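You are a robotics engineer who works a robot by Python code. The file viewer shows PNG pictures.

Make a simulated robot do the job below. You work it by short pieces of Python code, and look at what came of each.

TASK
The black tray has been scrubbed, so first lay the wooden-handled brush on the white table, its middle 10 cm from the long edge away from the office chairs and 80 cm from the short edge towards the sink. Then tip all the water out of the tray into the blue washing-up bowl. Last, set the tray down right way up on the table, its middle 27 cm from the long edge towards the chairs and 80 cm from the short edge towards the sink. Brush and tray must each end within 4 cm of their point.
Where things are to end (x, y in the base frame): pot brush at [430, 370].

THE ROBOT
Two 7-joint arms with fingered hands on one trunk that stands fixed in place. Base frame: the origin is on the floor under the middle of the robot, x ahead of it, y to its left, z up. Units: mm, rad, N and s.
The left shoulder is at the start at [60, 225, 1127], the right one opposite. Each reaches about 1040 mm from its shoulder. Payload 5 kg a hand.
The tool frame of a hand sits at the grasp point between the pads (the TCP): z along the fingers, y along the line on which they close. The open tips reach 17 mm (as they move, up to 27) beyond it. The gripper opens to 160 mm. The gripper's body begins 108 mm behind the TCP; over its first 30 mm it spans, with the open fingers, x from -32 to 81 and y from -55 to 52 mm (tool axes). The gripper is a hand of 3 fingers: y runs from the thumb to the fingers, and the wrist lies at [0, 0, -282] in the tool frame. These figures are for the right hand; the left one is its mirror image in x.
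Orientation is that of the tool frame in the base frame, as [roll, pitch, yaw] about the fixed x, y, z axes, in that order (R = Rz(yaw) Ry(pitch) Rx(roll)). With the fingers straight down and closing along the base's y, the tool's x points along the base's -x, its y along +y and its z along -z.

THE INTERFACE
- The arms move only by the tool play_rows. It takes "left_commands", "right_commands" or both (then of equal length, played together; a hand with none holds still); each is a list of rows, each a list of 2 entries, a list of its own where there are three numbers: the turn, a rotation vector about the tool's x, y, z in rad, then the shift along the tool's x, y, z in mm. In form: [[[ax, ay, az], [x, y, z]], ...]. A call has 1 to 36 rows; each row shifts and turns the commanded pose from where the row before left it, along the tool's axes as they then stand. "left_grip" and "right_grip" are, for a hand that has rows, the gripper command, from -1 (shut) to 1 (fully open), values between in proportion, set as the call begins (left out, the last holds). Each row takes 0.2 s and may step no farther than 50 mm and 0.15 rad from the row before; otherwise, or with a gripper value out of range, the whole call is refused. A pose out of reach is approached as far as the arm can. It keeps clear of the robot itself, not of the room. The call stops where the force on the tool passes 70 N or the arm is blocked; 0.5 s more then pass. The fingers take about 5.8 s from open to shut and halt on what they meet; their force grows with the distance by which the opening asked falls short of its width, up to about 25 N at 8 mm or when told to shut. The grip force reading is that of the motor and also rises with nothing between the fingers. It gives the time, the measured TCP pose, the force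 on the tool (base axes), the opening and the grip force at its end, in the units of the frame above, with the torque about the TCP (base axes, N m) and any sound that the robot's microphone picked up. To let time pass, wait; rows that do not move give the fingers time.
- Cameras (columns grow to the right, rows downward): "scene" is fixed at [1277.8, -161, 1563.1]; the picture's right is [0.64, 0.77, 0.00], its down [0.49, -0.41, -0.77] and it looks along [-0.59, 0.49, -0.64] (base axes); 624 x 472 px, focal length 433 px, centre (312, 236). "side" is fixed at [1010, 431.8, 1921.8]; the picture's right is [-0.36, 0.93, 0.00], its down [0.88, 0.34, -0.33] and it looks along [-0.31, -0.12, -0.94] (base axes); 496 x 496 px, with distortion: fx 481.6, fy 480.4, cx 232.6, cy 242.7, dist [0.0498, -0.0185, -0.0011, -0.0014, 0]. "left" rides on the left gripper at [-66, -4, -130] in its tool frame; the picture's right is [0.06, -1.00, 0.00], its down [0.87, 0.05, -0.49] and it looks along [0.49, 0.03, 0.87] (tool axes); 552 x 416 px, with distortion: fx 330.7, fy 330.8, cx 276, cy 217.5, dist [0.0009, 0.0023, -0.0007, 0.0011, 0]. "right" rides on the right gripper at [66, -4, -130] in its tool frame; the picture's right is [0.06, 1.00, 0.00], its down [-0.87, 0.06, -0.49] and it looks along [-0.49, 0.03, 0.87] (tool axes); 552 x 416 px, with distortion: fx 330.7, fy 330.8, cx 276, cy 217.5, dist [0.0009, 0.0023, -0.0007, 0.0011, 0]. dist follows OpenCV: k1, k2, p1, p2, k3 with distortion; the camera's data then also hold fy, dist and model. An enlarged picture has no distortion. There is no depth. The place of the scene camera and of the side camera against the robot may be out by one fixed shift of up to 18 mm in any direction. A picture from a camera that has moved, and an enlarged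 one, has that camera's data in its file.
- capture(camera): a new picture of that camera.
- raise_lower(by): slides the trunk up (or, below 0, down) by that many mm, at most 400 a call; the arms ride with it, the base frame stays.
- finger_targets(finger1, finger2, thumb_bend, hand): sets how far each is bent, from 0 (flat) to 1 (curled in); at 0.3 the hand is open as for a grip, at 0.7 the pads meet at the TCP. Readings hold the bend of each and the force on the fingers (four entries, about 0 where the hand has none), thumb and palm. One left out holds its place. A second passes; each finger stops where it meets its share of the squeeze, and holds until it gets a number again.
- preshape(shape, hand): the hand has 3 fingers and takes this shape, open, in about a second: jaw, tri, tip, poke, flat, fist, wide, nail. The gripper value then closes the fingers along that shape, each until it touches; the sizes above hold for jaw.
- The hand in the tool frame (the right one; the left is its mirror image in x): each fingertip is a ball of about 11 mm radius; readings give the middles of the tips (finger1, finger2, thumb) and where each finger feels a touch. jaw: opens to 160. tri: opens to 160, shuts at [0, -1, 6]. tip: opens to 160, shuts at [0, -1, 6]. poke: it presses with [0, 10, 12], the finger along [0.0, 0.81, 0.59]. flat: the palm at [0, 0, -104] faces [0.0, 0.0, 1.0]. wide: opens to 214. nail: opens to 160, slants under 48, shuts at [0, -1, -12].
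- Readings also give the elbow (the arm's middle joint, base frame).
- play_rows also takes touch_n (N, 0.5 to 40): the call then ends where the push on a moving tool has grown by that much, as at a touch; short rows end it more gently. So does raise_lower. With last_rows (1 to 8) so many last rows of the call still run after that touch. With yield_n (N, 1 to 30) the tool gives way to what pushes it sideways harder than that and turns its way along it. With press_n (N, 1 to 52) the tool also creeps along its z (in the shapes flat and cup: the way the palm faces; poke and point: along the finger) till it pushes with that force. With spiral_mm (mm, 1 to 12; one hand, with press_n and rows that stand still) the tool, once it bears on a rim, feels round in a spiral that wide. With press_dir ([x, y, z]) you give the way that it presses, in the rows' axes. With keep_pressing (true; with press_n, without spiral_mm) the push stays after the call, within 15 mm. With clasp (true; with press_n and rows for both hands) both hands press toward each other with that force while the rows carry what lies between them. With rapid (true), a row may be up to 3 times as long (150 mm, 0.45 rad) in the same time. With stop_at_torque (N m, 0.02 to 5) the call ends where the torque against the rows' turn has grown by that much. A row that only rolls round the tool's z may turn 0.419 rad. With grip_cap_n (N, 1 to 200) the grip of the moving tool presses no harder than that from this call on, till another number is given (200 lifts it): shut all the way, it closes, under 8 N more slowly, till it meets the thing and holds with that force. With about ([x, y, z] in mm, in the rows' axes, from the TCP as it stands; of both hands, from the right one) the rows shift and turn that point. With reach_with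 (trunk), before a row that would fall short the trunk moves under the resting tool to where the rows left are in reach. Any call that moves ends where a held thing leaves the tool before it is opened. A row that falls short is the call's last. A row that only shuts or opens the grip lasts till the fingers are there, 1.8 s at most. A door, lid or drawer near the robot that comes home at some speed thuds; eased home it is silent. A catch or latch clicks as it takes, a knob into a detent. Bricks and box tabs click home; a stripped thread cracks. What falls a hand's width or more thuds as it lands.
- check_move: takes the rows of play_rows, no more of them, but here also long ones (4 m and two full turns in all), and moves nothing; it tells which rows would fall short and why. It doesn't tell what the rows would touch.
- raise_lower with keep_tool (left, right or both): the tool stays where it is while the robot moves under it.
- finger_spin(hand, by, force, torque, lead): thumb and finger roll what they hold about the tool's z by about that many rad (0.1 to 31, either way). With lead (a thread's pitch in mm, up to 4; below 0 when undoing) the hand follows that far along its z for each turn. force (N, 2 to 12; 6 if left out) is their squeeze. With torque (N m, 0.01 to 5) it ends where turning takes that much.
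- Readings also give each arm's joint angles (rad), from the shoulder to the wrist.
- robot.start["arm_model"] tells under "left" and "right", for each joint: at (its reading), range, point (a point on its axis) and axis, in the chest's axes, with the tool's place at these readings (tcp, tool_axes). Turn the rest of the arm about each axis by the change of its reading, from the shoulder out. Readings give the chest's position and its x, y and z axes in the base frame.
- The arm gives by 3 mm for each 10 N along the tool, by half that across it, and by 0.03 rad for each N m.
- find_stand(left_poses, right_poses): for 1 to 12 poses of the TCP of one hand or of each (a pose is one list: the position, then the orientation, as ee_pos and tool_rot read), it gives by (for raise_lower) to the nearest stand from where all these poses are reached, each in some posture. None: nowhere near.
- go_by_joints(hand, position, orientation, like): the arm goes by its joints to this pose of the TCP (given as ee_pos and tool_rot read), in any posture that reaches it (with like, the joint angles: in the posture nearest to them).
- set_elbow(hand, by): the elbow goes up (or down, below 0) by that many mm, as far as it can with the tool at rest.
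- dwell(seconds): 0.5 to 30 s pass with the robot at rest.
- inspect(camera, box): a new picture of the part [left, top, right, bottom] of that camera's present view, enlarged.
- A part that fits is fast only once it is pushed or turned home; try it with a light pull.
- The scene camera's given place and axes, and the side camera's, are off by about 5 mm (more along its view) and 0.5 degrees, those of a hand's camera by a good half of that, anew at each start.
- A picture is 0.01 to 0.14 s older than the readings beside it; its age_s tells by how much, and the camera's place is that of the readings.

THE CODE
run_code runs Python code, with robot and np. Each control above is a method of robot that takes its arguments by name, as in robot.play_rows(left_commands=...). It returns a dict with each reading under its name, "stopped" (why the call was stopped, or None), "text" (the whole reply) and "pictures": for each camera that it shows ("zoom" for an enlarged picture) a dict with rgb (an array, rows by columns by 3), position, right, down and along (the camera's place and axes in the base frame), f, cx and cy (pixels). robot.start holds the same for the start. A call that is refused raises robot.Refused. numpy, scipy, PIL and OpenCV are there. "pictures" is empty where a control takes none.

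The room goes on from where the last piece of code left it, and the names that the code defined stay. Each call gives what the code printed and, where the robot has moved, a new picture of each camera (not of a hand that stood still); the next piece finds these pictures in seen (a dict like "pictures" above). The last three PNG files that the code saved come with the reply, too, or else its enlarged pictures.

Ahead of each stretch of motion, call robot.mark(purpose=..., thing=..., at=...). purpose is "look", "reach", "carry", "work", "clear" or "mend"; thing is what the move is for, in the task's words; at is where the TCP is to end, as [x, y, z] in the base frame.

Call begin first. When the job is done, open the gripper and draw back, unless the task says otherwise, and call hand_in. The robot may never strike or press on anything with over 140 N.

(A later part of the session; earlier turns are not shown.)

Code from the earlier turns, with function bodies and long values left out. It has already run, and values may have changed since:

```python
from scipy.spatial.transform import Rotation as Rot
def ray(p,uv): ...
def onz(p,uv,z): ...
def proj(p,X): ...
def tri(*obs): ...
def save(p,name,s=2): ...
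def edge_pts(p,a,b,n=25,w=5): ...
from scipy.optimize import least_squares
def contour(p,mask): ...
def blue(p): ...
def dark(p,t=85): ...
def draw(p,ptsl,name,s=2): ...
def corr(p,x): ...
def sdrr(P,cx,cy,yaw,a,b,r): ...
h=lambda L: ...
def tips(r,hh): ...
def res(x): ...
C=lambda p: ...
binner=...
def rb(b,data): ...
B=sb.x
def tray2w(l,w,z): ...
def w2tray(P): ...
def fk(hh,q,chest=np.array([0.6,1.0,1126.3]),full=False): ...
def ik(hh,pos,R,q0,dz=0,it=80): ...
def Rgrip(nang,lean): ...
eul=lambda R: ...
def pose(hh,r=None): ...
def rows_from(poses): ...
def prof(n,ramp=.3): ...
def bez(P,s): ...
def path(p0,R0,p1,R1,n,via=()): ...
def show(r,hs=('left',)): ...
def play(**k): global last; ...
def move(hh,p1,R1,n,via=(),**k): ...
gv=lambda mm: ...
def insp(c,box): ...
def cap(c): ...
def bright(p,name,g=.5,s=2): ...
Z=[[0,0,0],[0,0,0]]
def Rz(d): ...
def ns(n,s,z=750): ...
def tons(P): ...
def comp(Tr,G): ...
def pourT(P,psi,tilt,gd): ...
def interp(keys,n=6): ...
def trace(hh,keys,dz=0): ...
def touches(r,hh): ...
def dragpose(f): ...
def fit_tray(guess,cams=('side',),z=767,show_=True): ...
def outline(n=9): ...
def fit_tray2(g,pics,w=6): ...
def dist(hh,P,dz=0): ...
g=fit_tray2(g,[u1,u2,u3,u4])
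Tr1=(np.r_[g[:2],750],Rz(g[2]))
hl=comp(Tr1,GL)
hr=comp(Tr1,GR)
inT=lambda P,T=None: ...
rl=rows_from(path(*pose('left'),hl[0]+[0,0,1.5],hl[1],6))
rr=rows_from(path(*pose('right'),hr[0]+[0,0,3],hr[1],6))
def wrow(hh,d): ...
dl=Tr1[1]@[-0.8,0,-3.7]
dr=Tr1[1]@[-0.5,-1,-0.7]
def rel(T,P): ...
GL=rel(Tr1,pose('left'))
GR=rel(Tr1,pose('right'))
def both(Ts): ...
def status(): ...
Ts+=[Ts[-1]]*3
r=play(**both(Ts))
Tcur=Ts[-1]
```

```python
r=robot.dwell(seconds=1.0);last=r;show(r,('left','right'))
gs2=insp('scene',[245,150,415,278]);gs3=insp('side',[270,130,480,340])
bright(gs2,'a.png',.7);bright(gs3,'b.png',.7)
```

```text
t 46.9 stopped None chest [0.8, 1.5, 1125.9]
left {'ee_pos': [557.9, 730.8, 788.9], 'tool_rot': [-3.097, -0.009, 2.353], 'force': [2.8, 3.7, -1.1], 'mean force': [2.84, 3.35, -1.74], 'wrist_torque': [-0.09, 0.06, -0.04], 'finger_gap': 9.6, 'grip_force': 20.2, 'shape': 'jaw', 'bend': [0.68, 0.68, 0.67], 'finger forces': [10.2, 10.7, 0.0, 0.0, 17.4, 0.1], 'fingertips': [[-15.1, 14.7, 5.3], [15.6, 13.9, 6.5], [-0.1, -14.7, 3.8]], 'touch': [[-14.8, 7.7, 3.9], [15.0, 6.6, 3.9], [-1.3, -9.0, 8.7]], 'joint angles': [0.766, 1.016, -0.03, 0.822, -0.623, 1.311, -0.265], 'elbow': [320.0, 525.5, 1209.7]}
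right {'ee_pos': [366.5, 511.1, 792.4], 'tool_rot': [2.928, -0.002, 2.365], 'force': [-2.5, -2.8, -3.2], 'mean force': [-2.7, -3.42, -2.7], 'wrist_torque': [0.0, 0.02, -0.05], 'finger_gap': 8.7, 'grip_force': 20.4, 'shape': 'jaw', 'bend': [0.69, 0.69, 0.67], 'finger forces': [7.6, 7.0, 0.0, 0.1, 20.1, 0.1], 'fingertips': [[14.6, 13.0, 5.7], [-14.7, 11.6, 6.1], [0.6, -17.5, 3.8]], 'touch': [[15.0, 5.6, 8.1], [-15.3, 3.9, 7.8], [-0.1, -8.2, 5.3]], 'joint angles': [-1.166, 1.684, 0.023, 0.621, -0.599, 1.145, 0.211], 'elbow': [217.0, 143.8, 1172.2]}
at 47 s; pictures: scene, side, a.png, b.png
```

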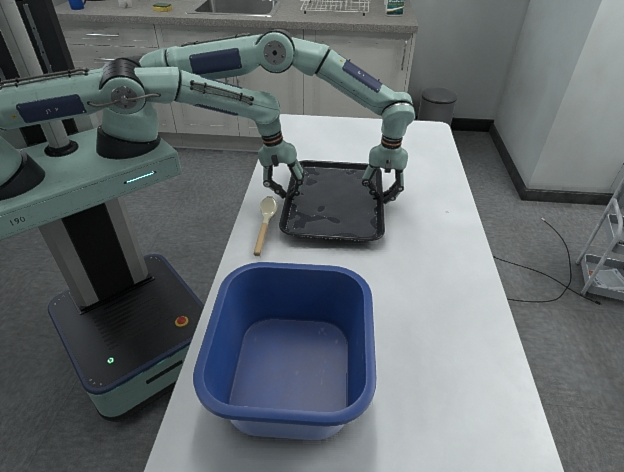

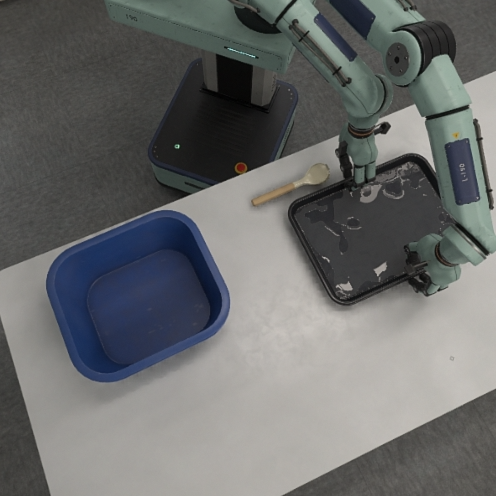

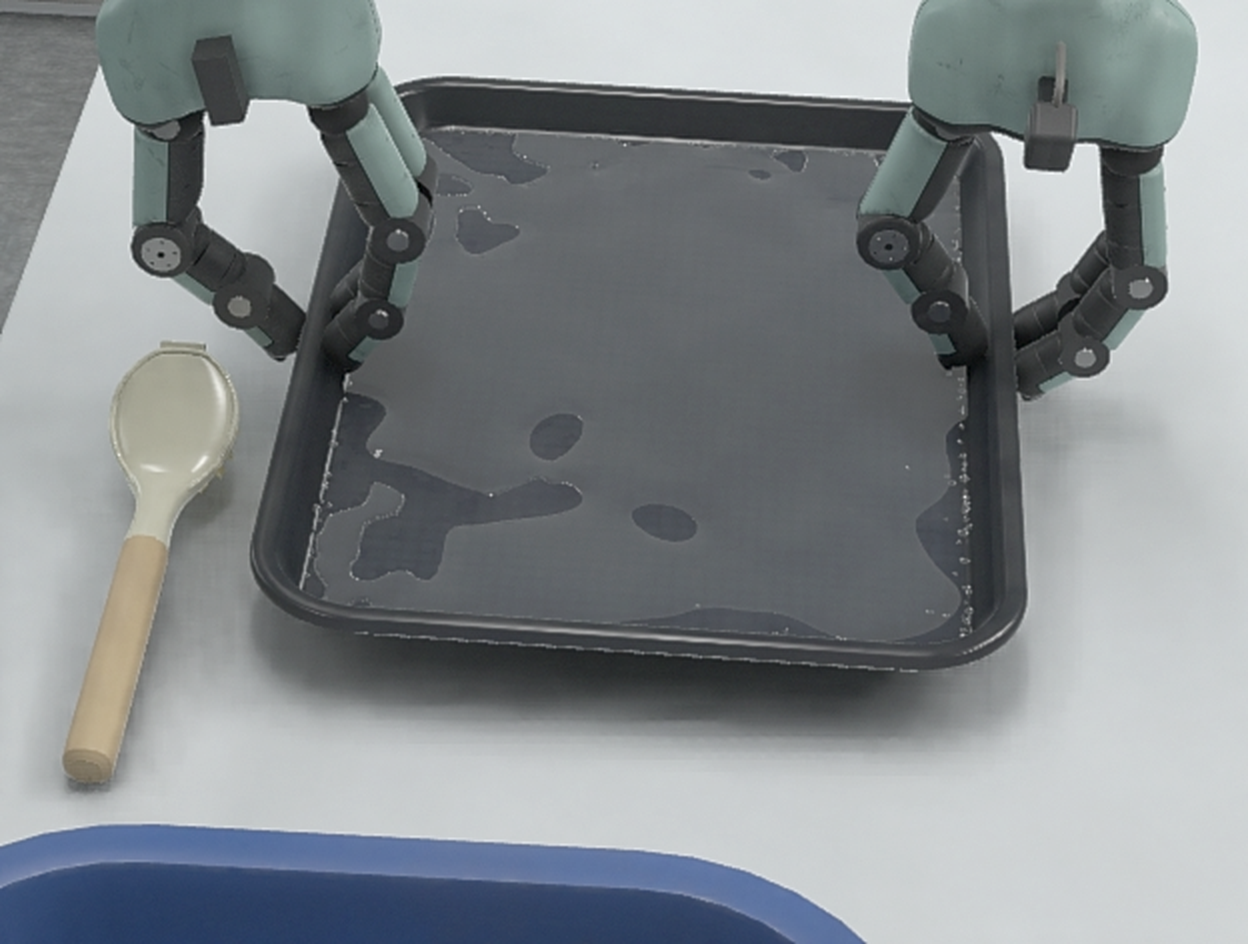

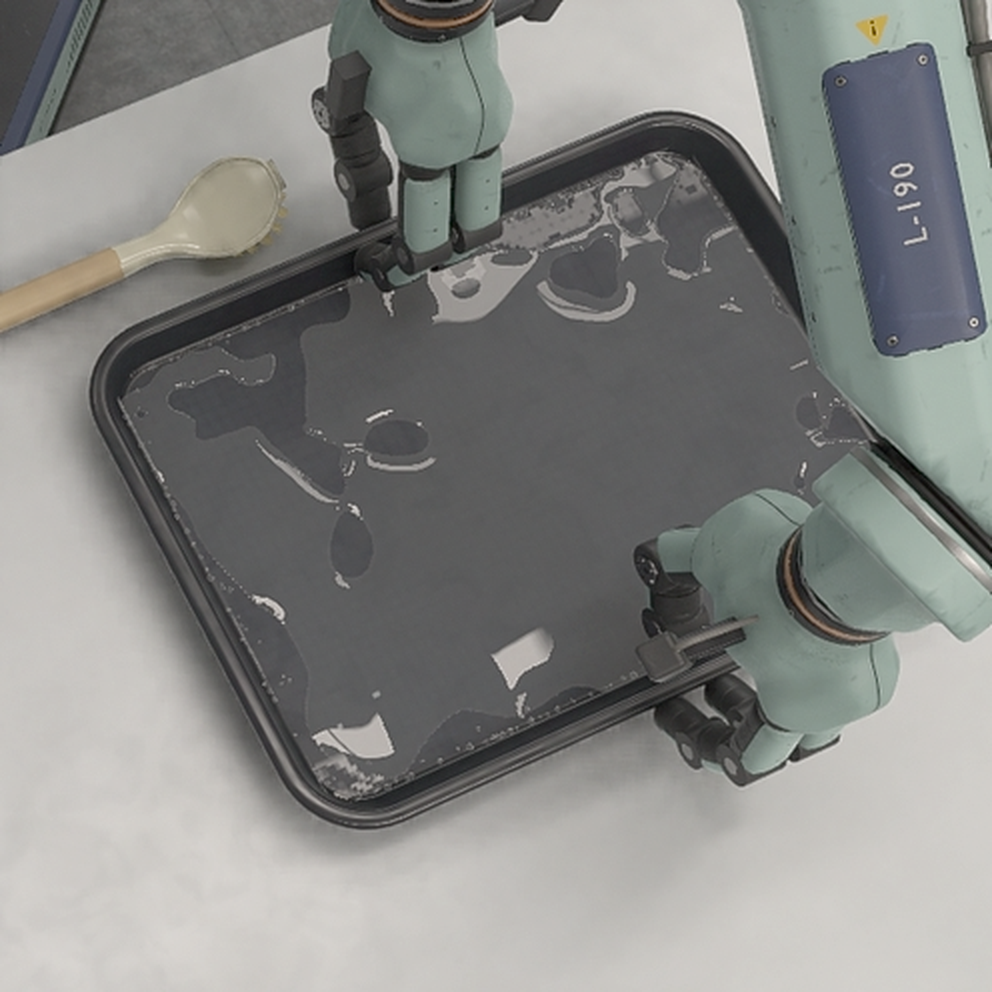

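```python
sb=least_squares(rb,B,args=(binner,));B=sb.x;print(B)
from scipy.interpolate import PchipInterpolator as PI
PP=np.array([783,160.])
tk=[0,15,30,50,70,80]
fz=PI(tk,[952,936,930,930,935,938]);fpsi=PI(tk,[67,66,62,56,51,50]);fgd=PI(tk,[222,218,211,206,204,204])
pourAt=lambda t:pourT(np.r_[PP,fz(t)],float(fpsi(t)),t,float(fgd(t)))
pts=np.array([[w,l,z] for (a,b,z) in[(153,206,14),(137,189,0)] for w,l in[(sg*a,l) for sg in(-1,1) for l in np.linspace(-b,b,25)]+[(w,sg*b) for sg in(-1,1) for w in np.linspace(-a,a,19)]])
handpts=np.array([[0,-16,18],[14,-50,-10],[-14,-50,-10],[15,-68,-45],[-15,-68,-45],[-35,-57,-110],[35,-57,-110],[-35,-57,-167]])
def clear(T):
    P=T[0]+pts@T[1].T;pr_,Rr_=comp(T,GR);P=np.vstack([P,pr_+handpts@Rr_.T])
    cb=min(np.hypot(max(abs(sdrr(p,*B[:6])-10)-10,0),max(p[2]-901,0)) for p in P)
    cbr=min(np.linalg.norm(np.maximum(np.abs(tons(p)-[571,-47,778])-[28,112,30],0)) for p in P)
    return round(cb),round(cbr)
for t in(0,5,10,15,20,25,30,35,40,50,60,70,80):
    T_=pourAt(t);print(t,dist('left',comp(T_,GL)),dist('right',comp(T_,GR)),clear(T_))
print('lip to wall',sdrr(PP,*B[:6]))
T0=pourAt(0)
Tc=path(*Tcur,*T0,32,via=[ns(758,115,900),ns(740,70,950)])
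print([(dist('left',comp(t,GL)),dist('right',comp(t,GR)),*clear(t)) for t in Tc[::2]])
print(robot.check_move(**both(Tc[::2]+[pourAt(t) for t in range(5,81,5)]))['text'])
```

```text
[858.131 145.06    2.382 162.797 141.594  67.86  899.097]
0 722 665 (29, 122)
5 724 658 (28, 132)
10 728 650 (29, 142)
15 732 641 (29, 152)
20 736 631 (30, 161)
25 738 617 (31, 167)
30 738 602 (33, 173)
35 737 588 (36, 179)
40 734 573 (39, 185)
50 723 547 (43, 182)
60 709 526 (46, 179)
70 695 514 (50, 177)
80 688 514 (55, 174)
lip to wall -98.01182651319279
[(724, 742, 225, 14), (724, 741, 225, 14), (722, 739, 225, 14), (719, 734, 222, 21), (715, 727, 213, 42), (711, 717, 195, 69), (707, 704, 166, 93), (705, 691, 133, 108), (703, 679, 99, 118), (703, 669, 68, 123), (704, 663, 46, 126), (706, 659, 33, 126), (710, 658, 33, 126), (714, 659, 31, 124), (718, 662, 30, 123), (721, 664, 29, 122), (722, 665, 29, 122)]
every row is in reach
left fingertips at the last pose, as now bent (base frame): [[753.0, 234.0, 1272.0], [727.0, 244.0, 1284.0], [726.0, 235.0, 1252.0]]
right fingertips at the last pose, as now bent (base frame): [[618.0, 223.0, 1019.0], [644.0, 214.0, 1006.0], [620.0, 221.0, 985.0]]
at 47 s; pictures: scene, side
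```

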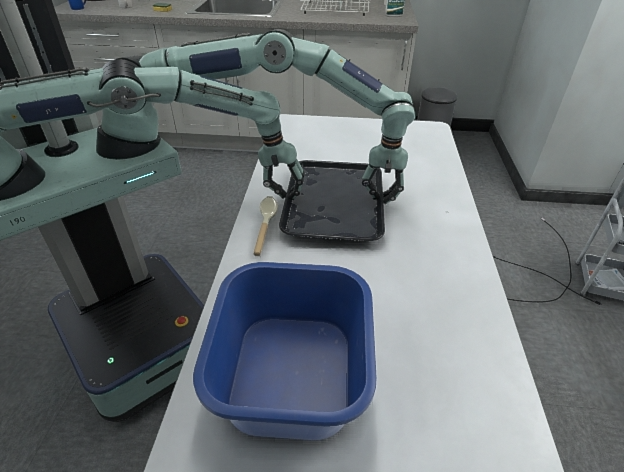

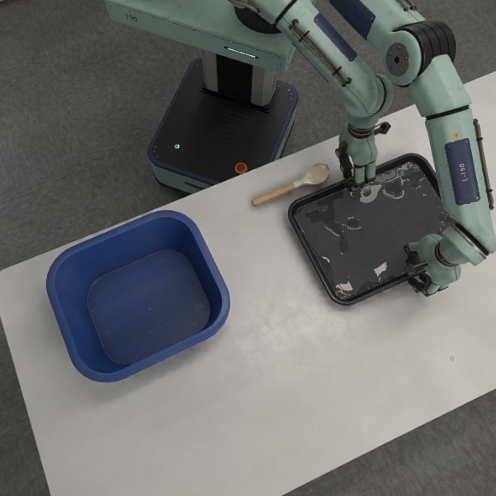

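```python
Tc=path(*Tcur,*T0,36,via=[ns(758,115,900),ns(740,70,950)])
robot.mark(purpose='carry',thing='black tray',at=comp(T0,GL)[0].round(0).tolist())
r=play(**both(Tc));Tcur=Tc[-1];show(r,('left','right'));status()
gl1=insp('left',[180,120,380,270]);gr1=insp('right',[180,120,380,270]);gs1=insp('side',[110,170,390,450])
```

```text
t 54.9 stopped None chest [0.7, 1.2, 1126.3]
left {'ee_pos': [710.1, 492.1, 949.7], 'tool_rot': [-3.096, -0.004, 2.733], 'force': [0.3, 2.5, -2.5], 'wrist_torque': [-0.09, 0.04, 0.05], 'finger_gap': 9.1, 'grip_force': 20.2, 'shape': 'jaw', 'bend': [0.68, 0.68, 0.67], 'finger forces': [10.4, 10.1, 0.0, 0.1, 18.4, 0.1], 'fingertips': [[-14.4, 14.5, 7.3], [14.7, 15.4, 6.4], [-0.1, -14.7, 3.8]], 'touch': [[-15.3, 7.7, 3.6], [14.8, 6.8, 4.2], [-1.1, -8.8, 8.9]], 'joint angles': [0.293, 0.901, -0.099, 0.853, -0.688, 1.557, 0.407], 'elbow': [383.2, 394.7, 1301.0]}
right {'ee_pos': [615.0, 216.7, 954.5], 'tool_rot': [2.924, 0.007, 2.737], 'force': [0.0, -1.5, -2.9], 'wrist_torque': [-0.03, 0.03, 0.0], 'finger_gap': 8.6, 'grip_force': 19.6, 'shape': 'jaw', 'bend': [0.7, 0.7, 0.67], 'finger forces': [7.7, 7.6, 0.0, 0.0, 19.4, 0.0], 'fingertips': [[15.4, 11.3, 5.5], [-14.7, 11.6, 6.1], [0.6, -17.5, 3.8]], 'touch': [[14.8, 4.4, 8.0], [-14.9, 4.3, 6.9], [-0.6, -8.2, 6.0]], 'joint angles': [-0.569, 1.059, 0.141, 1.223, -0.668, 1.072, -0.593], 'elbow': [367.1, -90.6, 1349.8]}
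{"left joints allow a turn about the tool's z of": [3.491, -3.665], "right joints allow a turn about the tool's z of": [4.887, -2.618]}
left err [-2.6 -0.9 -0.8] [-0.17  0.   -0.17]
right err [-1.9 -0.5  1.3] [-0.46 -0.   -0.4 ]
at 55 s; pictures: scene, right, left, side, 112_zoom.png, 113_zoom.png, 114_zoom.png
```

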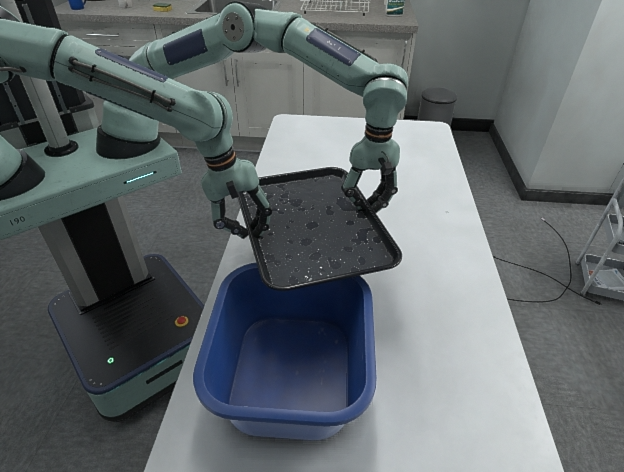

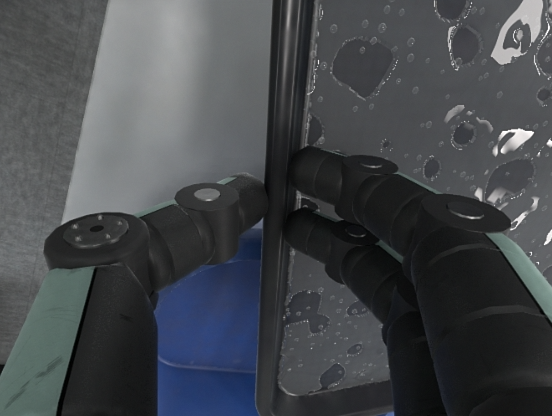

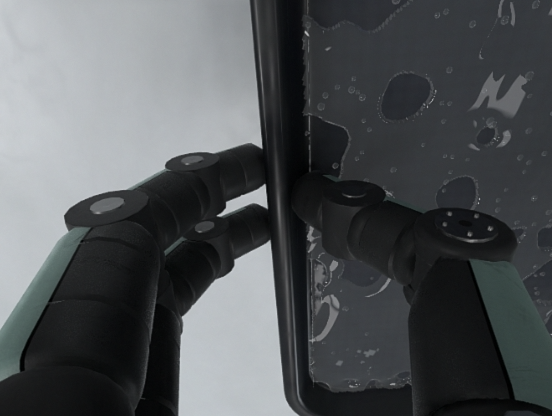

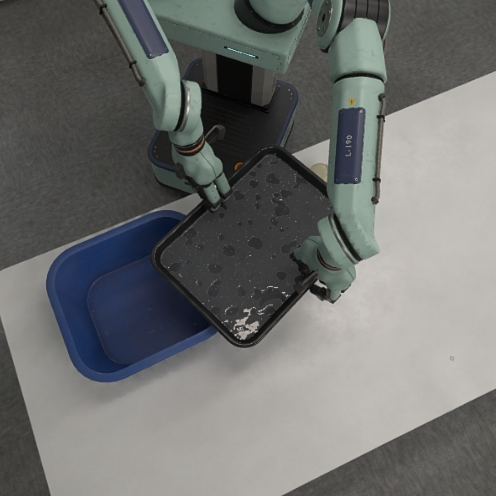

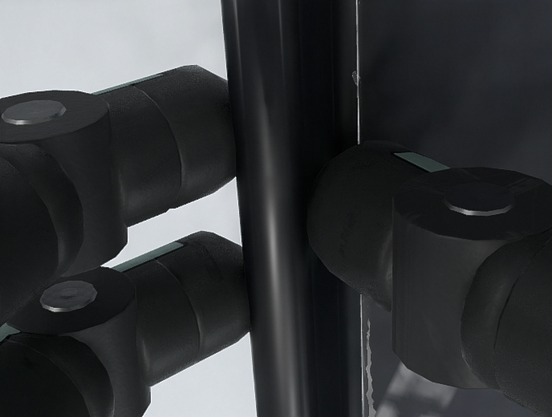

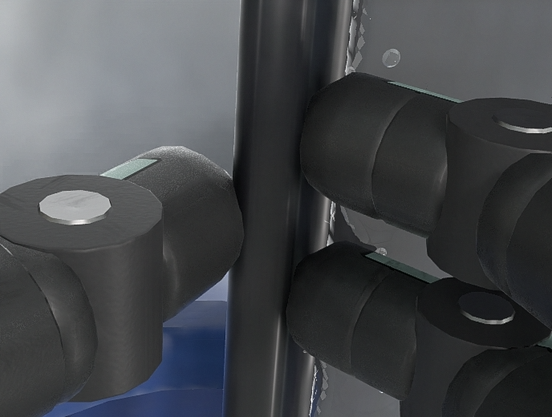

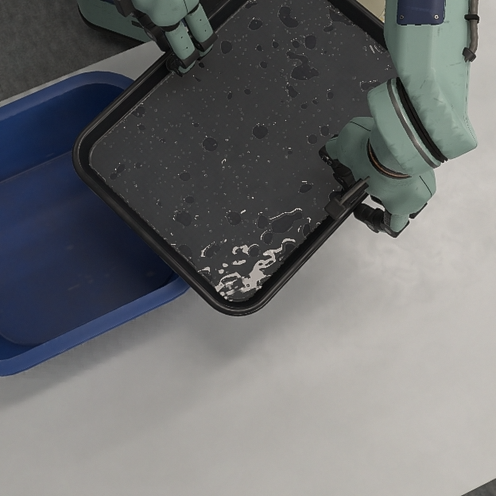

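```python
robot.mark(purpose='work',thing='water in the black tray, into the blue washing-up bowl',at=comp(pourAt(70),GL)[0].round(0).tolist())
u=np.linspace(0,1,31);ts=7*u**1.5
Ts=[pourAt(t) for t in ts]
r=play(**both(Ts));Tcur=Ts[-1];show(r,('left','right'));status()
gs1=insp('scene',[180,150,460,362]);gs2=insp('side',[90,130,350,390])
```

```text
t 62.3 stopped None chest [0.9, 1.1, 1126.3]
left {'ee_pos': [711.7, 492.6, 981.2], 'tool_rot': [3.094, -0.083, 2.737], 'force': [1.0, 1.3, -1.2], 'wrist_torque': [-0.08, 0.09, -0.01], 'finger_gap': 9.1, 'grip_force': 20.2, 'shape': 'jaw', 'bend': [0.68, 0.68, 0.67], 'finger forces': [10.0, 10.2, 0.0, 0.0, 18.9, 0.0], 'fingertips': [[-14.4, 14.5, 7.3], [14.7, 15.4, 6.4], [-0.1, -14.7, 3.8]], 'touch': [[-15.5, 6.8, 3.7], [14.7, 6.9, 3.3], [1.3, -8.2, 8.8]], 'joint angles': [0.201, 0.894, -0.175, 0.822, -0.784, 1.634, 0.429], 'elbow': [389.2, 371.7, 1308.8]}
right {'ee_pos': [613.4, 217.1, 958.4], 'tool_rot': [2.829, -0.073, 2.741], 'force': [-0.8, -3.0, -3.7], 'wrist_torque': [0.04, 0.02, 0.0], 'finger_gap': 7.5, 'grip_force': 19.8, 'shape': 'jaw', 'bend': [0.69, 0.69, 0.67], 'finger forces': [8.4, 7.0, 0.0, 0.0, 18.8, 0.0], 'fingertips': [[15.4, 11.3, 5.5], [-14.7, 11.6, 6.1], [0.6, -17.5, 3.8]], 'touch': [[15.1, 4.8, 8.0], [-14.2, 3.5, 7.4], [0.2, -7.8, 6.0]], 'joint angles': [-0.476, 1.028, 0.218, 1.285, -0.592, 0.979, -0.62], 'elbow': [380.2, -120.9, 1351.4]}
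{"left joints allow a turn about the tool's z of": [3.491, -3.665], "right joints allow a turn about the tool's z of": [4.887, -2.618]}
left err [-0.8  0.5 -1.9] [-0.19 -0.01  0.09]
right err [-2.1  1.8  1.3] [-0.4  -0.1  -0.08]
at 63 s; pictures: scene, right, left, side, 117_zoom.png, 118_zoom.png
```

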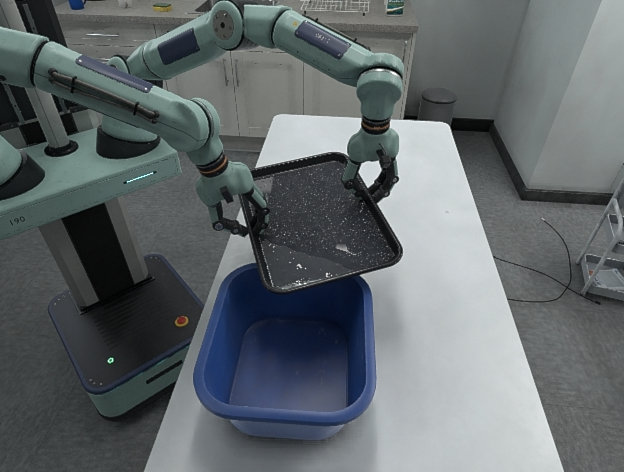

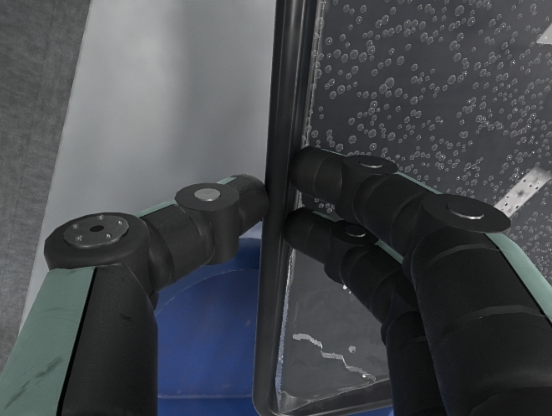

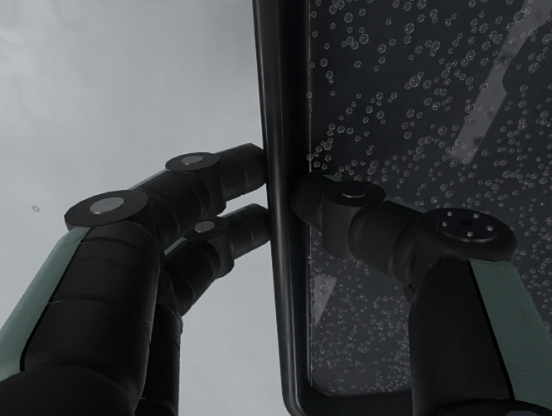

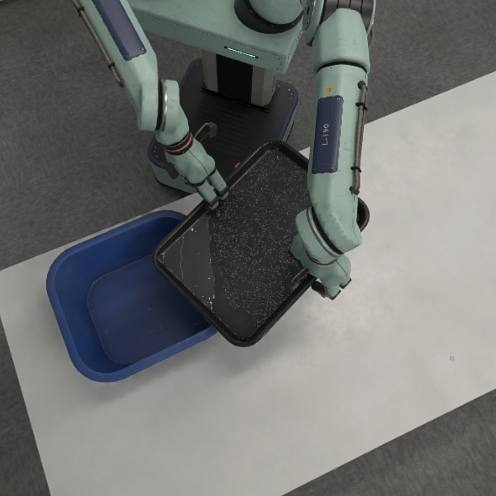

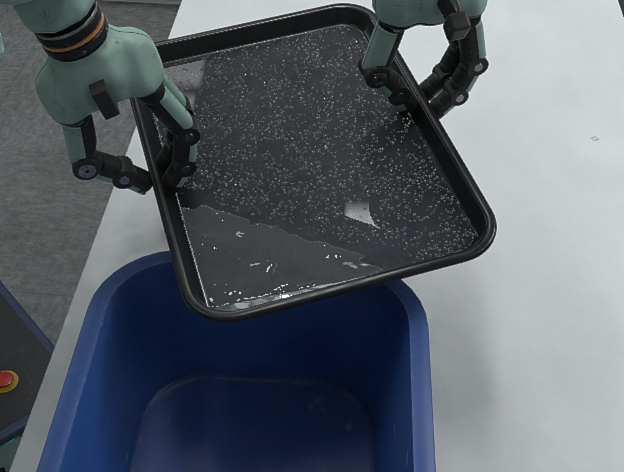

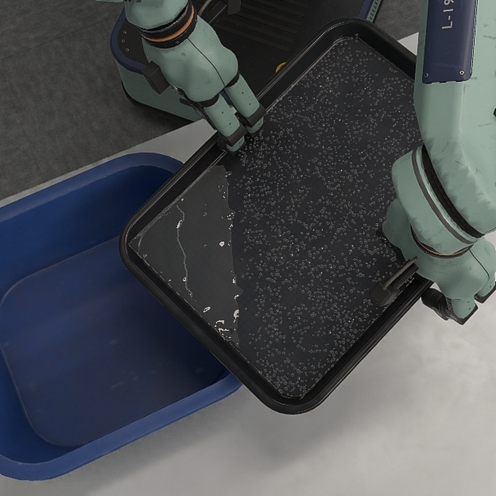

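```python
u=np.linspace(0,1,31);ts=7+20*(0.35*u+0.65*u**2)
Ts=[pourAt(t) for t in ts]
r=play(**both(Ts));Tcur=Ts[-1];show(r,('left','right'));status()
gs1=insp('scene',[150,200,470,442]);gs2=insp('side',[40,150,300,410])
```

```text
t 71.5 stopped None chest [0.8, 1.2, 1126.3]
left {'ee_pos': [738.7, 462.6, 1084.8], 'tool_rot': [2.778, -0.244, 2.72], 'force': [0.8, 3.7, -0.2], 'wrist_torque': [-0.09, 0.11, 0.03], 'finger_gap': 9.1, 'grip_force': 19.9, 'shape': 'jaw', 'bend': [0.68, 0.68, 0.67], 'finger forces': [9.9, 11.1, 0.0, 0.0, 18.2, 0.0], 'fingertips': [[-14.4, 14.5, 7.3], [14.7, 15.4, 6.4], [-0.1, -14.7, 3.8]], 'touch': [[-14.8, 6.9, 4.2], [15.2, 8.7, 3.8], [0.3, -7.9, 9.1]], 'joint angles': [-0.066, 0.927, -0.368, 0.702, -1.058, 1.808, 0.421], 'elbow': [404.5, 289.5, 1329.2]}
right {'ee_pos': [620.0, 222.2, 972.1], 'tool_rot': [2.515, -0.233, 2.724], 'force': [-1.9, -2.6, -3.4], 'wrist_torque': [0.0, 0.04, 0.02], 'finger_gap': 6.8, 'grip_force': 20.3, 'shape': 'jaw', 'bend': [0.69, 0.7, 0.67], 'finger forces': [7.7, 7.3, 0.0, 0.0, 20.6, 0.1], 'fingertips': [[15.4, 11.3, 5.5], [-15.1, 10.9, 6.0], [-0.6, -17.0, 5.0]], 'touch': [[14.8, 4.3, 7.8], [-15.3, 3.5, 7.4], [0.2, -8.4, 7.2]], 'joint angles': [-0.204, 0.981, 0.438, 1.487, -0.372, 0.616, -0.649], 'elbow': [403.8, -209.0, 1338.7]}
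{"left joints allow a turn about the tool's z of": [3.491, -2.618], "right joints allow a turn about the tool's z of": [4.887, -2.793]}
left err [ 0.6 -0.8  0.5] [-0.41 -0.11  0.28]
right err [1.7 1.8 1.3] [-0.55 -0.05  0.28]
at 72 s; pictures: scene, right, left, side, 121_zoom.png, 122_zoom.png
```

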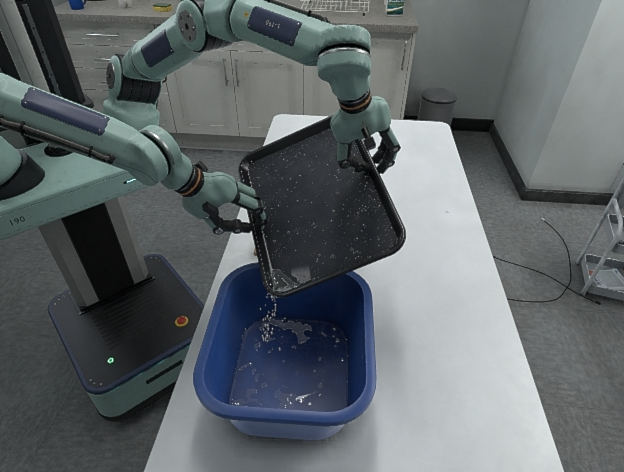

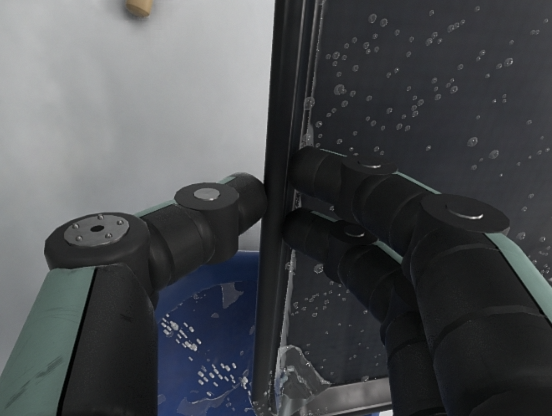

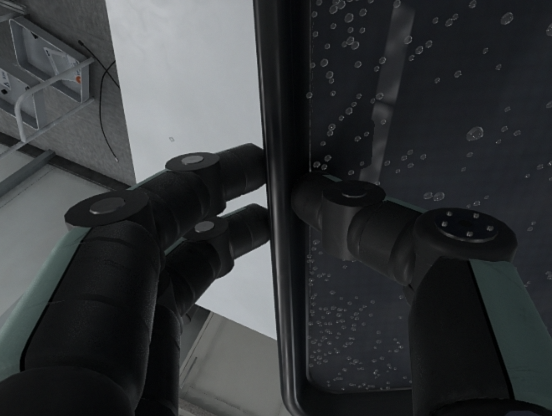

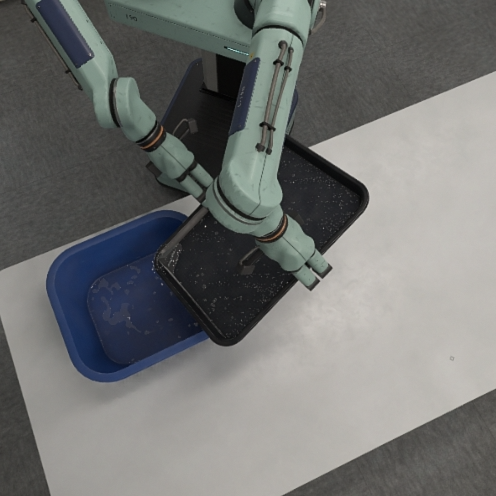

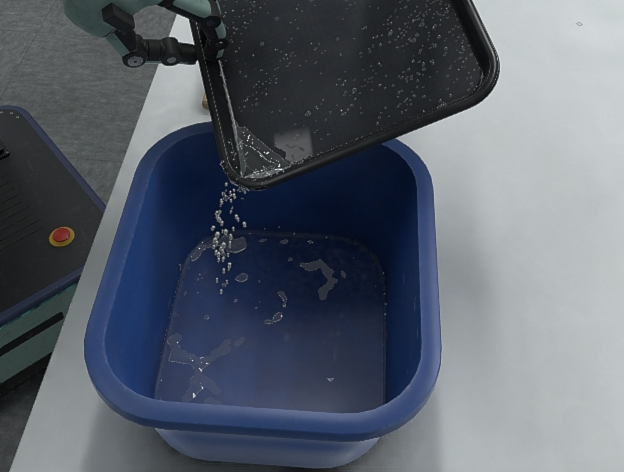

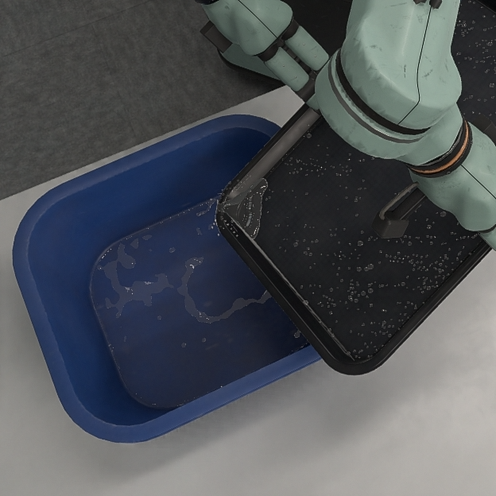

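```python
ts=27+23*prof(20)
Ts=[pourAt(t) for t in ts];Ts+=[Ts[-1]]*10
r=play(**both(Ts));Tcur=Ts[-1];show(r,('left','right'));status()
gs1=insp('scene',[190,100,470,312]);gr2=insp('right',[180,120,380,270]);gs2=insp('scene',[235,235,335,310])
```

```text
t 80.2 stopped None chest [0.8, 1.0, 1126.7]
left {'ee_pos': [758.2, 383.7, 1186.5], 'tool_rot': [2.366, -0.345, 2.709], 'force': [3.1, 2.2, 1.8], 'mean force': [1.87, 2.03, 1.83], 'wrist_torque': [-0.08, 0.08, 0.03], 'finger_gap': 9.1, 'grip_force': 20.1, 'shape': 'jaw', 'bend': [0.68, 0.68, 0.67], 'finger forces': [9.5, 10.8, 0.0, 0.1, 18.3, 0.0], 'fingertips': [[-14.4, 14.5, 7.3], [14.7, 15.4, 6.4], [-0.1, -14.7, 3.8]], 'touch': [[-15.8, 7.8, 4.5], [14.7, 8.1, 4.1], [-0.4, -8.0, 8.3]], 'joint angles': [-0.382, 0.911, -0.49, 0.834, -1.36, 1.78, 0.583], 'elbow': [383.8, 196.8, 1371.5]}
right {'ee_pos': [625.3, 223.6, 982.8], 'tool_rot': [2.104, -0.333, 2.707], 'force': [-2.3, -1.5, -4.9], 'mean force': [-1.66, -2.19, -4.81], 'wrist_torque': [-0.01, 0.02, 0.0], 'finger_gap': 6.7, 'grip_force': 19.6, 'shape': 'jaw', 'bend': [0.69, 0.7, 0.67], 'finger forces': [6.9, 7.6, 0.1, 0.0, 20.4, 0.0], 'fingertips': [[15.4, 11.3, 5.5], [-15.1, 10.9, 6.0], [-0.6, -17.0, 5.0]], 'touch': [[15.3, 4.1, 7.8], [-14.1, 4.1, 8.3], [0.4, -9.2, 7.0]], 'joint angles': [0.164, 1.1, 0.766, 1.742, -0.229, 0.087, -0.689], 'elbow': [430.0, -310.6, 1264.3]}
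{"left joints allow a turn about the tool's z of": [3.491, -2.443], "right joints allow a turn about the tool's z of": [5.236, -3.316]}
left err [-1.6 -0.1 -0.7] [0.13 0.12 0.54]
right err [-0.7  0.4  1.3] [-0.08  0.15  0.51]
at 81 s; pictures: scene, right, left, side, 125_zoom.png, 126_zoom.png, 127_zoom.png
```

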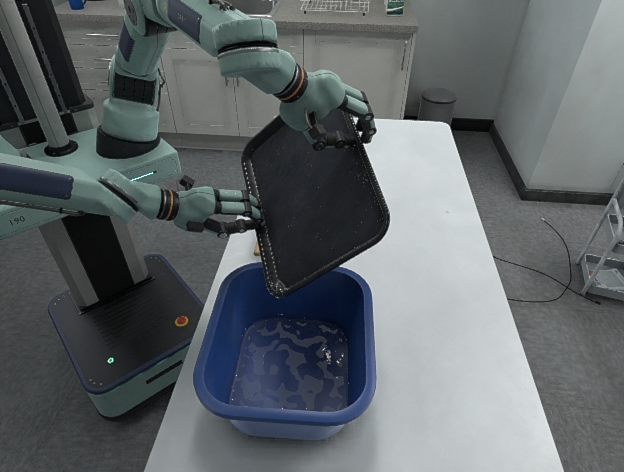

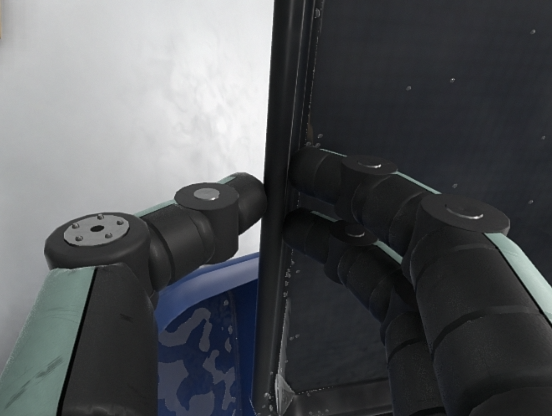

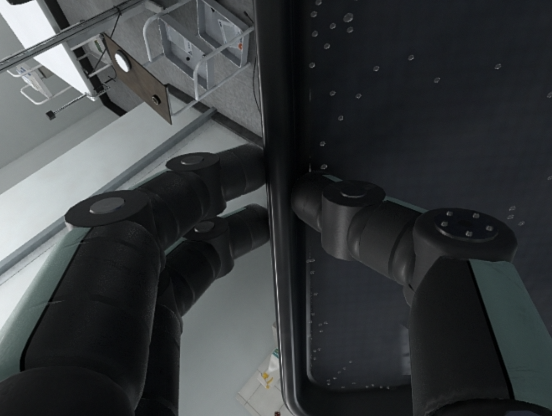

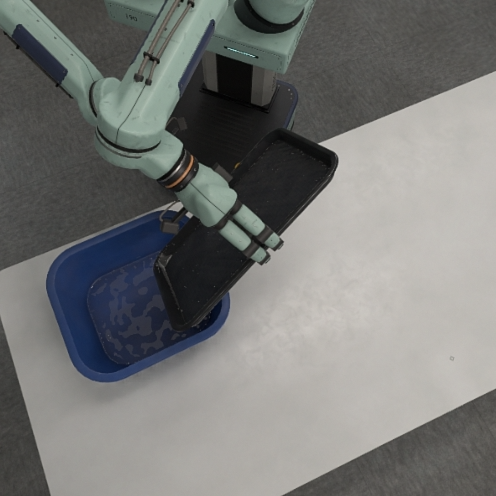

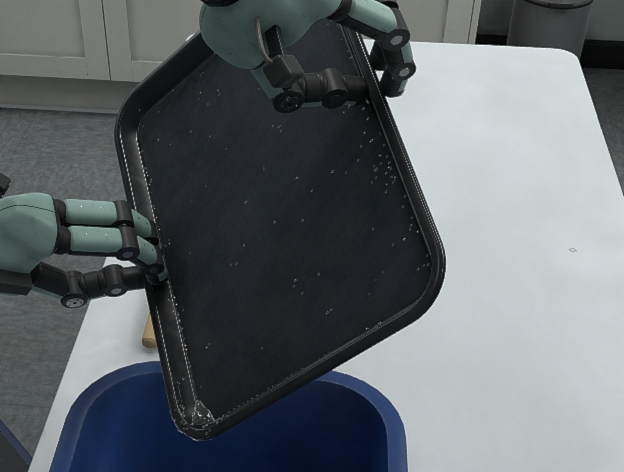

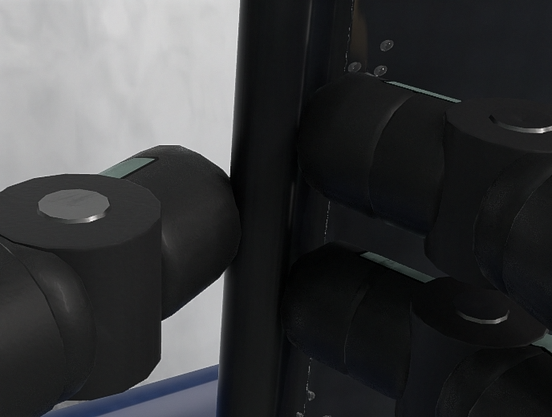

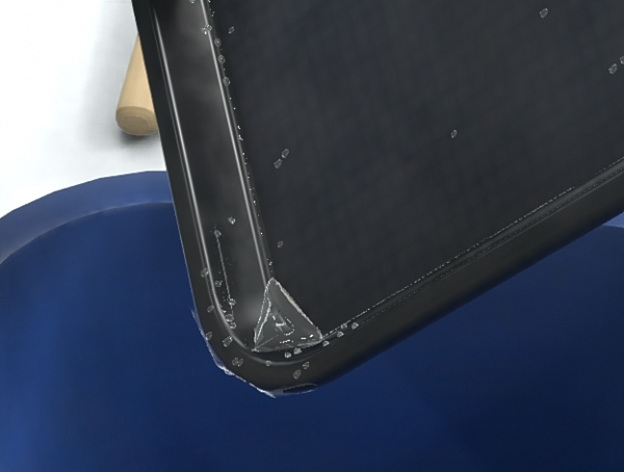

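```python
def mk(psi1,gd1,tmax,dP=(0,0,5)):
    def f(t):
        u=(t-50)/(tmax-50);return pourT(np.r_[PP,930]+np.array(dP)*u,56+(psi1-56)*u,t,206+(gd1-206)*u)
    return f
for a in[(56,206,85),(56,210,85),(60,206,85),(52,214,85),(60,208,90,(0,10,5)),(56,212,90,(0,15,5))]:
    f=mk(*a);ql=last['left_joint angles'];qr=last['right_joint angles'];out=[]
    for t in np.arange(50,a[2]+.1,2.5):
        T_=f(t);ql,el=ik('left',*comp(T_,GL),ql);qr,er=ik('right',*comp(T_,GR),qr)
        if t%10==0 or t==a[2]:out.append((int(t),dist('left',comp(T_,GL)),round(float(ql[5]),2),round(float(qr[4]),2),round(float(qr[5]),2),clear(T_)[0]))
    print(a,out,robot.check_move(**both([f(t) for t in np.arange(50,a[2]+.1,2.5)]))['text'].split('\n')[0][:150])
```

```text
(56, 206, 85) [(50, 723, 1.78, -0.22, 0.09, 43), (60, 721, 1.87, -0.29, 0.03, 48), (70, 723, 1.96, -0.39, 0.05, 52), (80, 729, 2.07, -0.5, 0.14, 56), (85, 732, 2.12, -0.54, 0.21, 58)] every row is in reach
(56, 210, 85) [(50, 723, 1.78, -0.22, 0.09, 43), (60, 730, 1.91, -0.29, 0.07, 49), (70, 742, 2.07, -0.37, 0.13, 56), (80, 761, 2.39, -0.45, 0.25, 62), (85, 772, 2.42, -0.47, 0.33, 64)] left hand would fall short: row 13, 14 (row 13: the arm is stretched; short by 8.0 mm and 0.017 rad; the last pose is in reach with the trunk moved by
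(60, 206, 85) [(50, 723, 1.78, -0.22, 0.09, 43), (60, 723, 1.89, -0.31, 0.07, 48), (70, 729, 2.03, -0.4, 0.14, 53), (80, 741, 2.19, -0.49, 0.28, 57), (85, 749, 2.29, -0.52, 0.36, 59)] every row is in reach
(52, 214, 85) [(50, 723, 1.78, -0.22, 0.09, 43), (60, 736, 1.94, -0.28, 0.07, 51), (70, 756, 2.17, -0.35, 0.12, 59), (80, 780, 2.38, -0.4, 0.22, 65), (85, 795, 2.39, -0.43, 0.3, 68)] left hand would fall short: row 10, 11, 12, 13, 14 (row 10: the arm is stretched; short by 14.0 mm and 0.035 rad; no clear posture reaches the last po
(60, 208, 90, (0, 10, 5)) [(50, 723, 1.78, -0.22, 0.09, 43), (60, 726, 1.9, -0.3, 0.08, 48), (70, 735, 2.05, -0.39, 0.16, 53), (80, 751, 2.25, -0.47, 0.29, 57), (90, 772, 2.5, -0.51, 0.47, 60)] left hand would fall short: row 15, 16 (row 15: the arm is stretched; short by 14.0 mm and 0.052 rad; no clear posture reaches the last pose from here
(56, 212, 90, (0, 15, 5)) [(50, 723, 1.78, -0.22, 0.09, 43), (60, 731, 1.92, -0.29, 0.08, 49), (70, 746, 2.1, -0.37, 0.14, 54), (80, 767, 2.37, -0.43, 0.27, 58), (90, 792, 2.46, -0.47, 0.43, 62)] left hand would fall short: row 12, 13, 14, 15, 16 (row 12: the arm is stretched; short by 8.0 mm and 0.017 rad; no clear posture reaches the last pos
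at 83 s; pictures: scene, side
```

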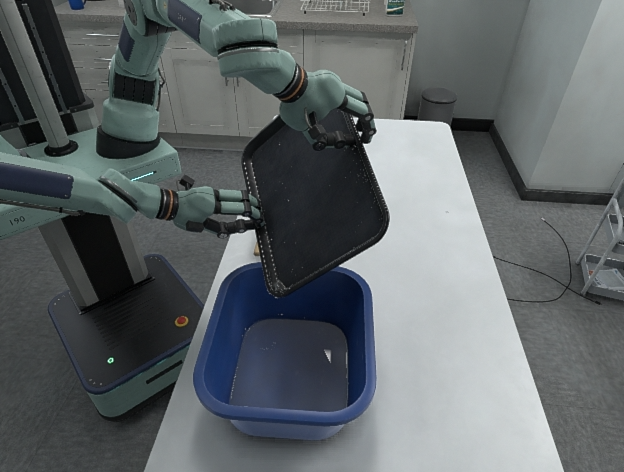

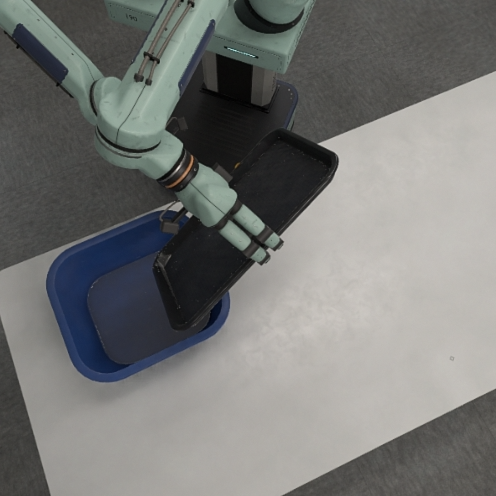

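```python
f2=mk(56,206,85)
Ts=[f2(t) for t in 50+30*prof(20)];Ts+=[Ts[-1]]*14
robot.mark(purpose='work',thing='water in the black tray, into the blue washing-up bowl',at=comp(Ts[-1],GL)[0].round(0).tolist())
r=play(**both(Ts));Tcur=Ts[-1];show(r,('left','right'));status()
gs1=insp('scene',[170,100,450,312]);gr2=insp('right',[220,280,400,416]);gs2=insp('scene',[235,235,335,310])
```

```text
t 90.3 stopped None chest [0.8, 0.9, 1126.7]
left {'ee_pos': [735.8, 224.5, 1266.2], 'tool_rot': [1.804, -0.449, 2.928], 'force': [3.1, 0.1, 3.6], 'mean force': [2.25, 0.34, 3.93], 'wrist_torque': [-0.1, 0.06, 0.01], 'finger_gap': 9.3, 'grip_force': 20.1, 'shape': 'jaw', 'bend': [0.68, 0.68, 0.67], 'finger forces': [10.1, 10.9, 0.0, 0.0, 18.0, 0.0], 'fingertips': [[-14.4, 14.5, 7.3], [14.7, 15.4, 6.4], [-0.1, -14.7, 3.8]], 'touch': [[-15.5, 8.1, 3.0], [14.7, 8.6, 4.0], [-0.5, -7.9, 7.6]], 'joint angles': [-0.726, 1.18, -0.796, 0.777, -1.653, 2.063, 0.546], 'elbow': [365.6, 48.3, 1328.4]}
right {'ee_pos': [620.0, 193.4, 1001.6], 'tool_rot': [1.546, -0.44, 2.917], 'force': [-2.3, -1.3, -6.8], 'mean force': [-2.21, -0.26, -6.86], 'wrist_torque': [0.0, 0.03, -0.03], 'finger_gap': 8.3, 'grip_force': 20.2, 'shape': 'jaw', 'bend': [0.69, 0.7, 0.67], 'finger forces': [6.8, 6.9, 0.0, 0.0, 20.9, 0.0], 'fingertips': [[15.4, 11.3, 5.5], [-15.1, 10.9, 6.0], [0.0, -16.7, 4.4]], 'touch': [[14.3, 4.1, 8.5], [-14.8, 2.8, 8.3], [-0.4, -8.8, 6.0]], 'joint angles': [0.649, 1.7, 1.239, 1.801, -0.503, 0.134, -1.025], 'elbow': [399.5, -402.1, 992.5]}
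{"left joints allow a turn about the tool's z of": [3.491, -2.443], "right joints allow a turn about the tool's z of": [5.76, -2.618]}
left err [-1.5  0.   2.7] [ 0.16 -0.09  0.2 ]
right err [-0.   1.8  0.3] [-0.15 -0.07  0.14]
at 91 s; pictures: scene, right, left, side, 137_zoom.png, 138_zoom.png, 139_zoom.png
```

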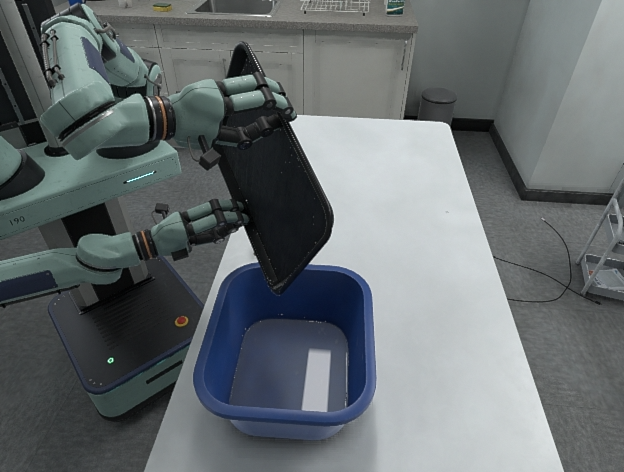

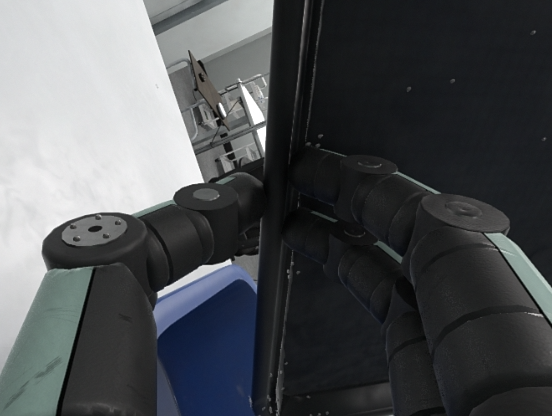

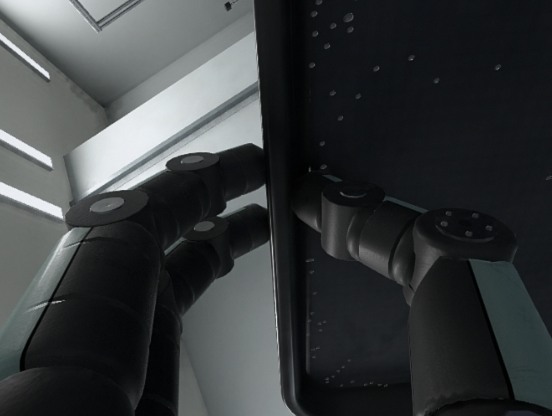

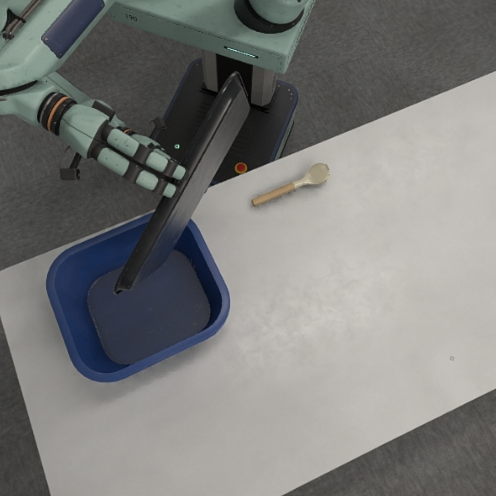

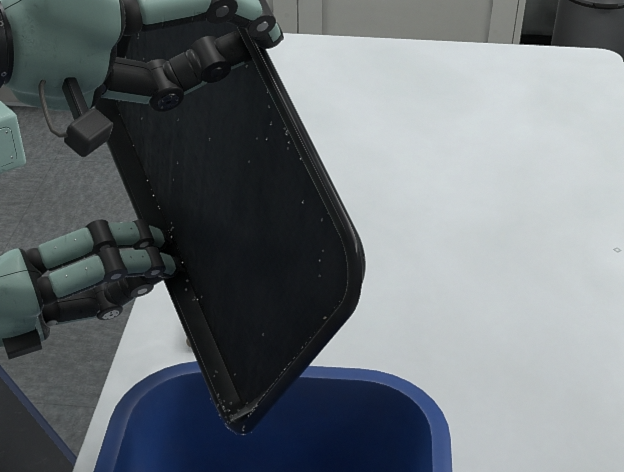

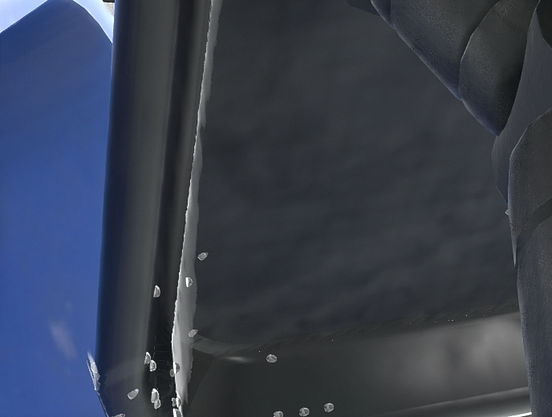

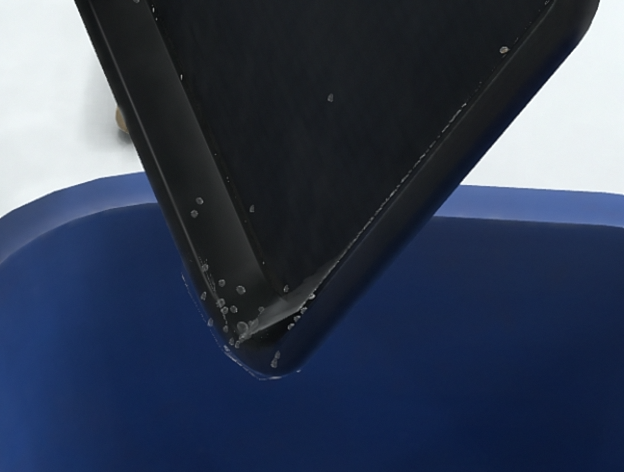

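```python
r=robot.dwell(seconds=3.0);last=r;print(r['left_mean force'],r['right_mean force'],r['right_finger_gap'],r['left_finger_gap'])
gr3=insp('right',[220,280,400,416]);gs3=insp('scene',[235,235,335,310]);gr4=insp('right',[180,120,380,270])
```

```text
[2.13, 0.21, 3.79] [-2.28, -0.44, -6.88] 8.3 9.3
at 94 s; pictures: scene, side, 142_zoom.png, 143_zoom.png, 144_zoom.png
```

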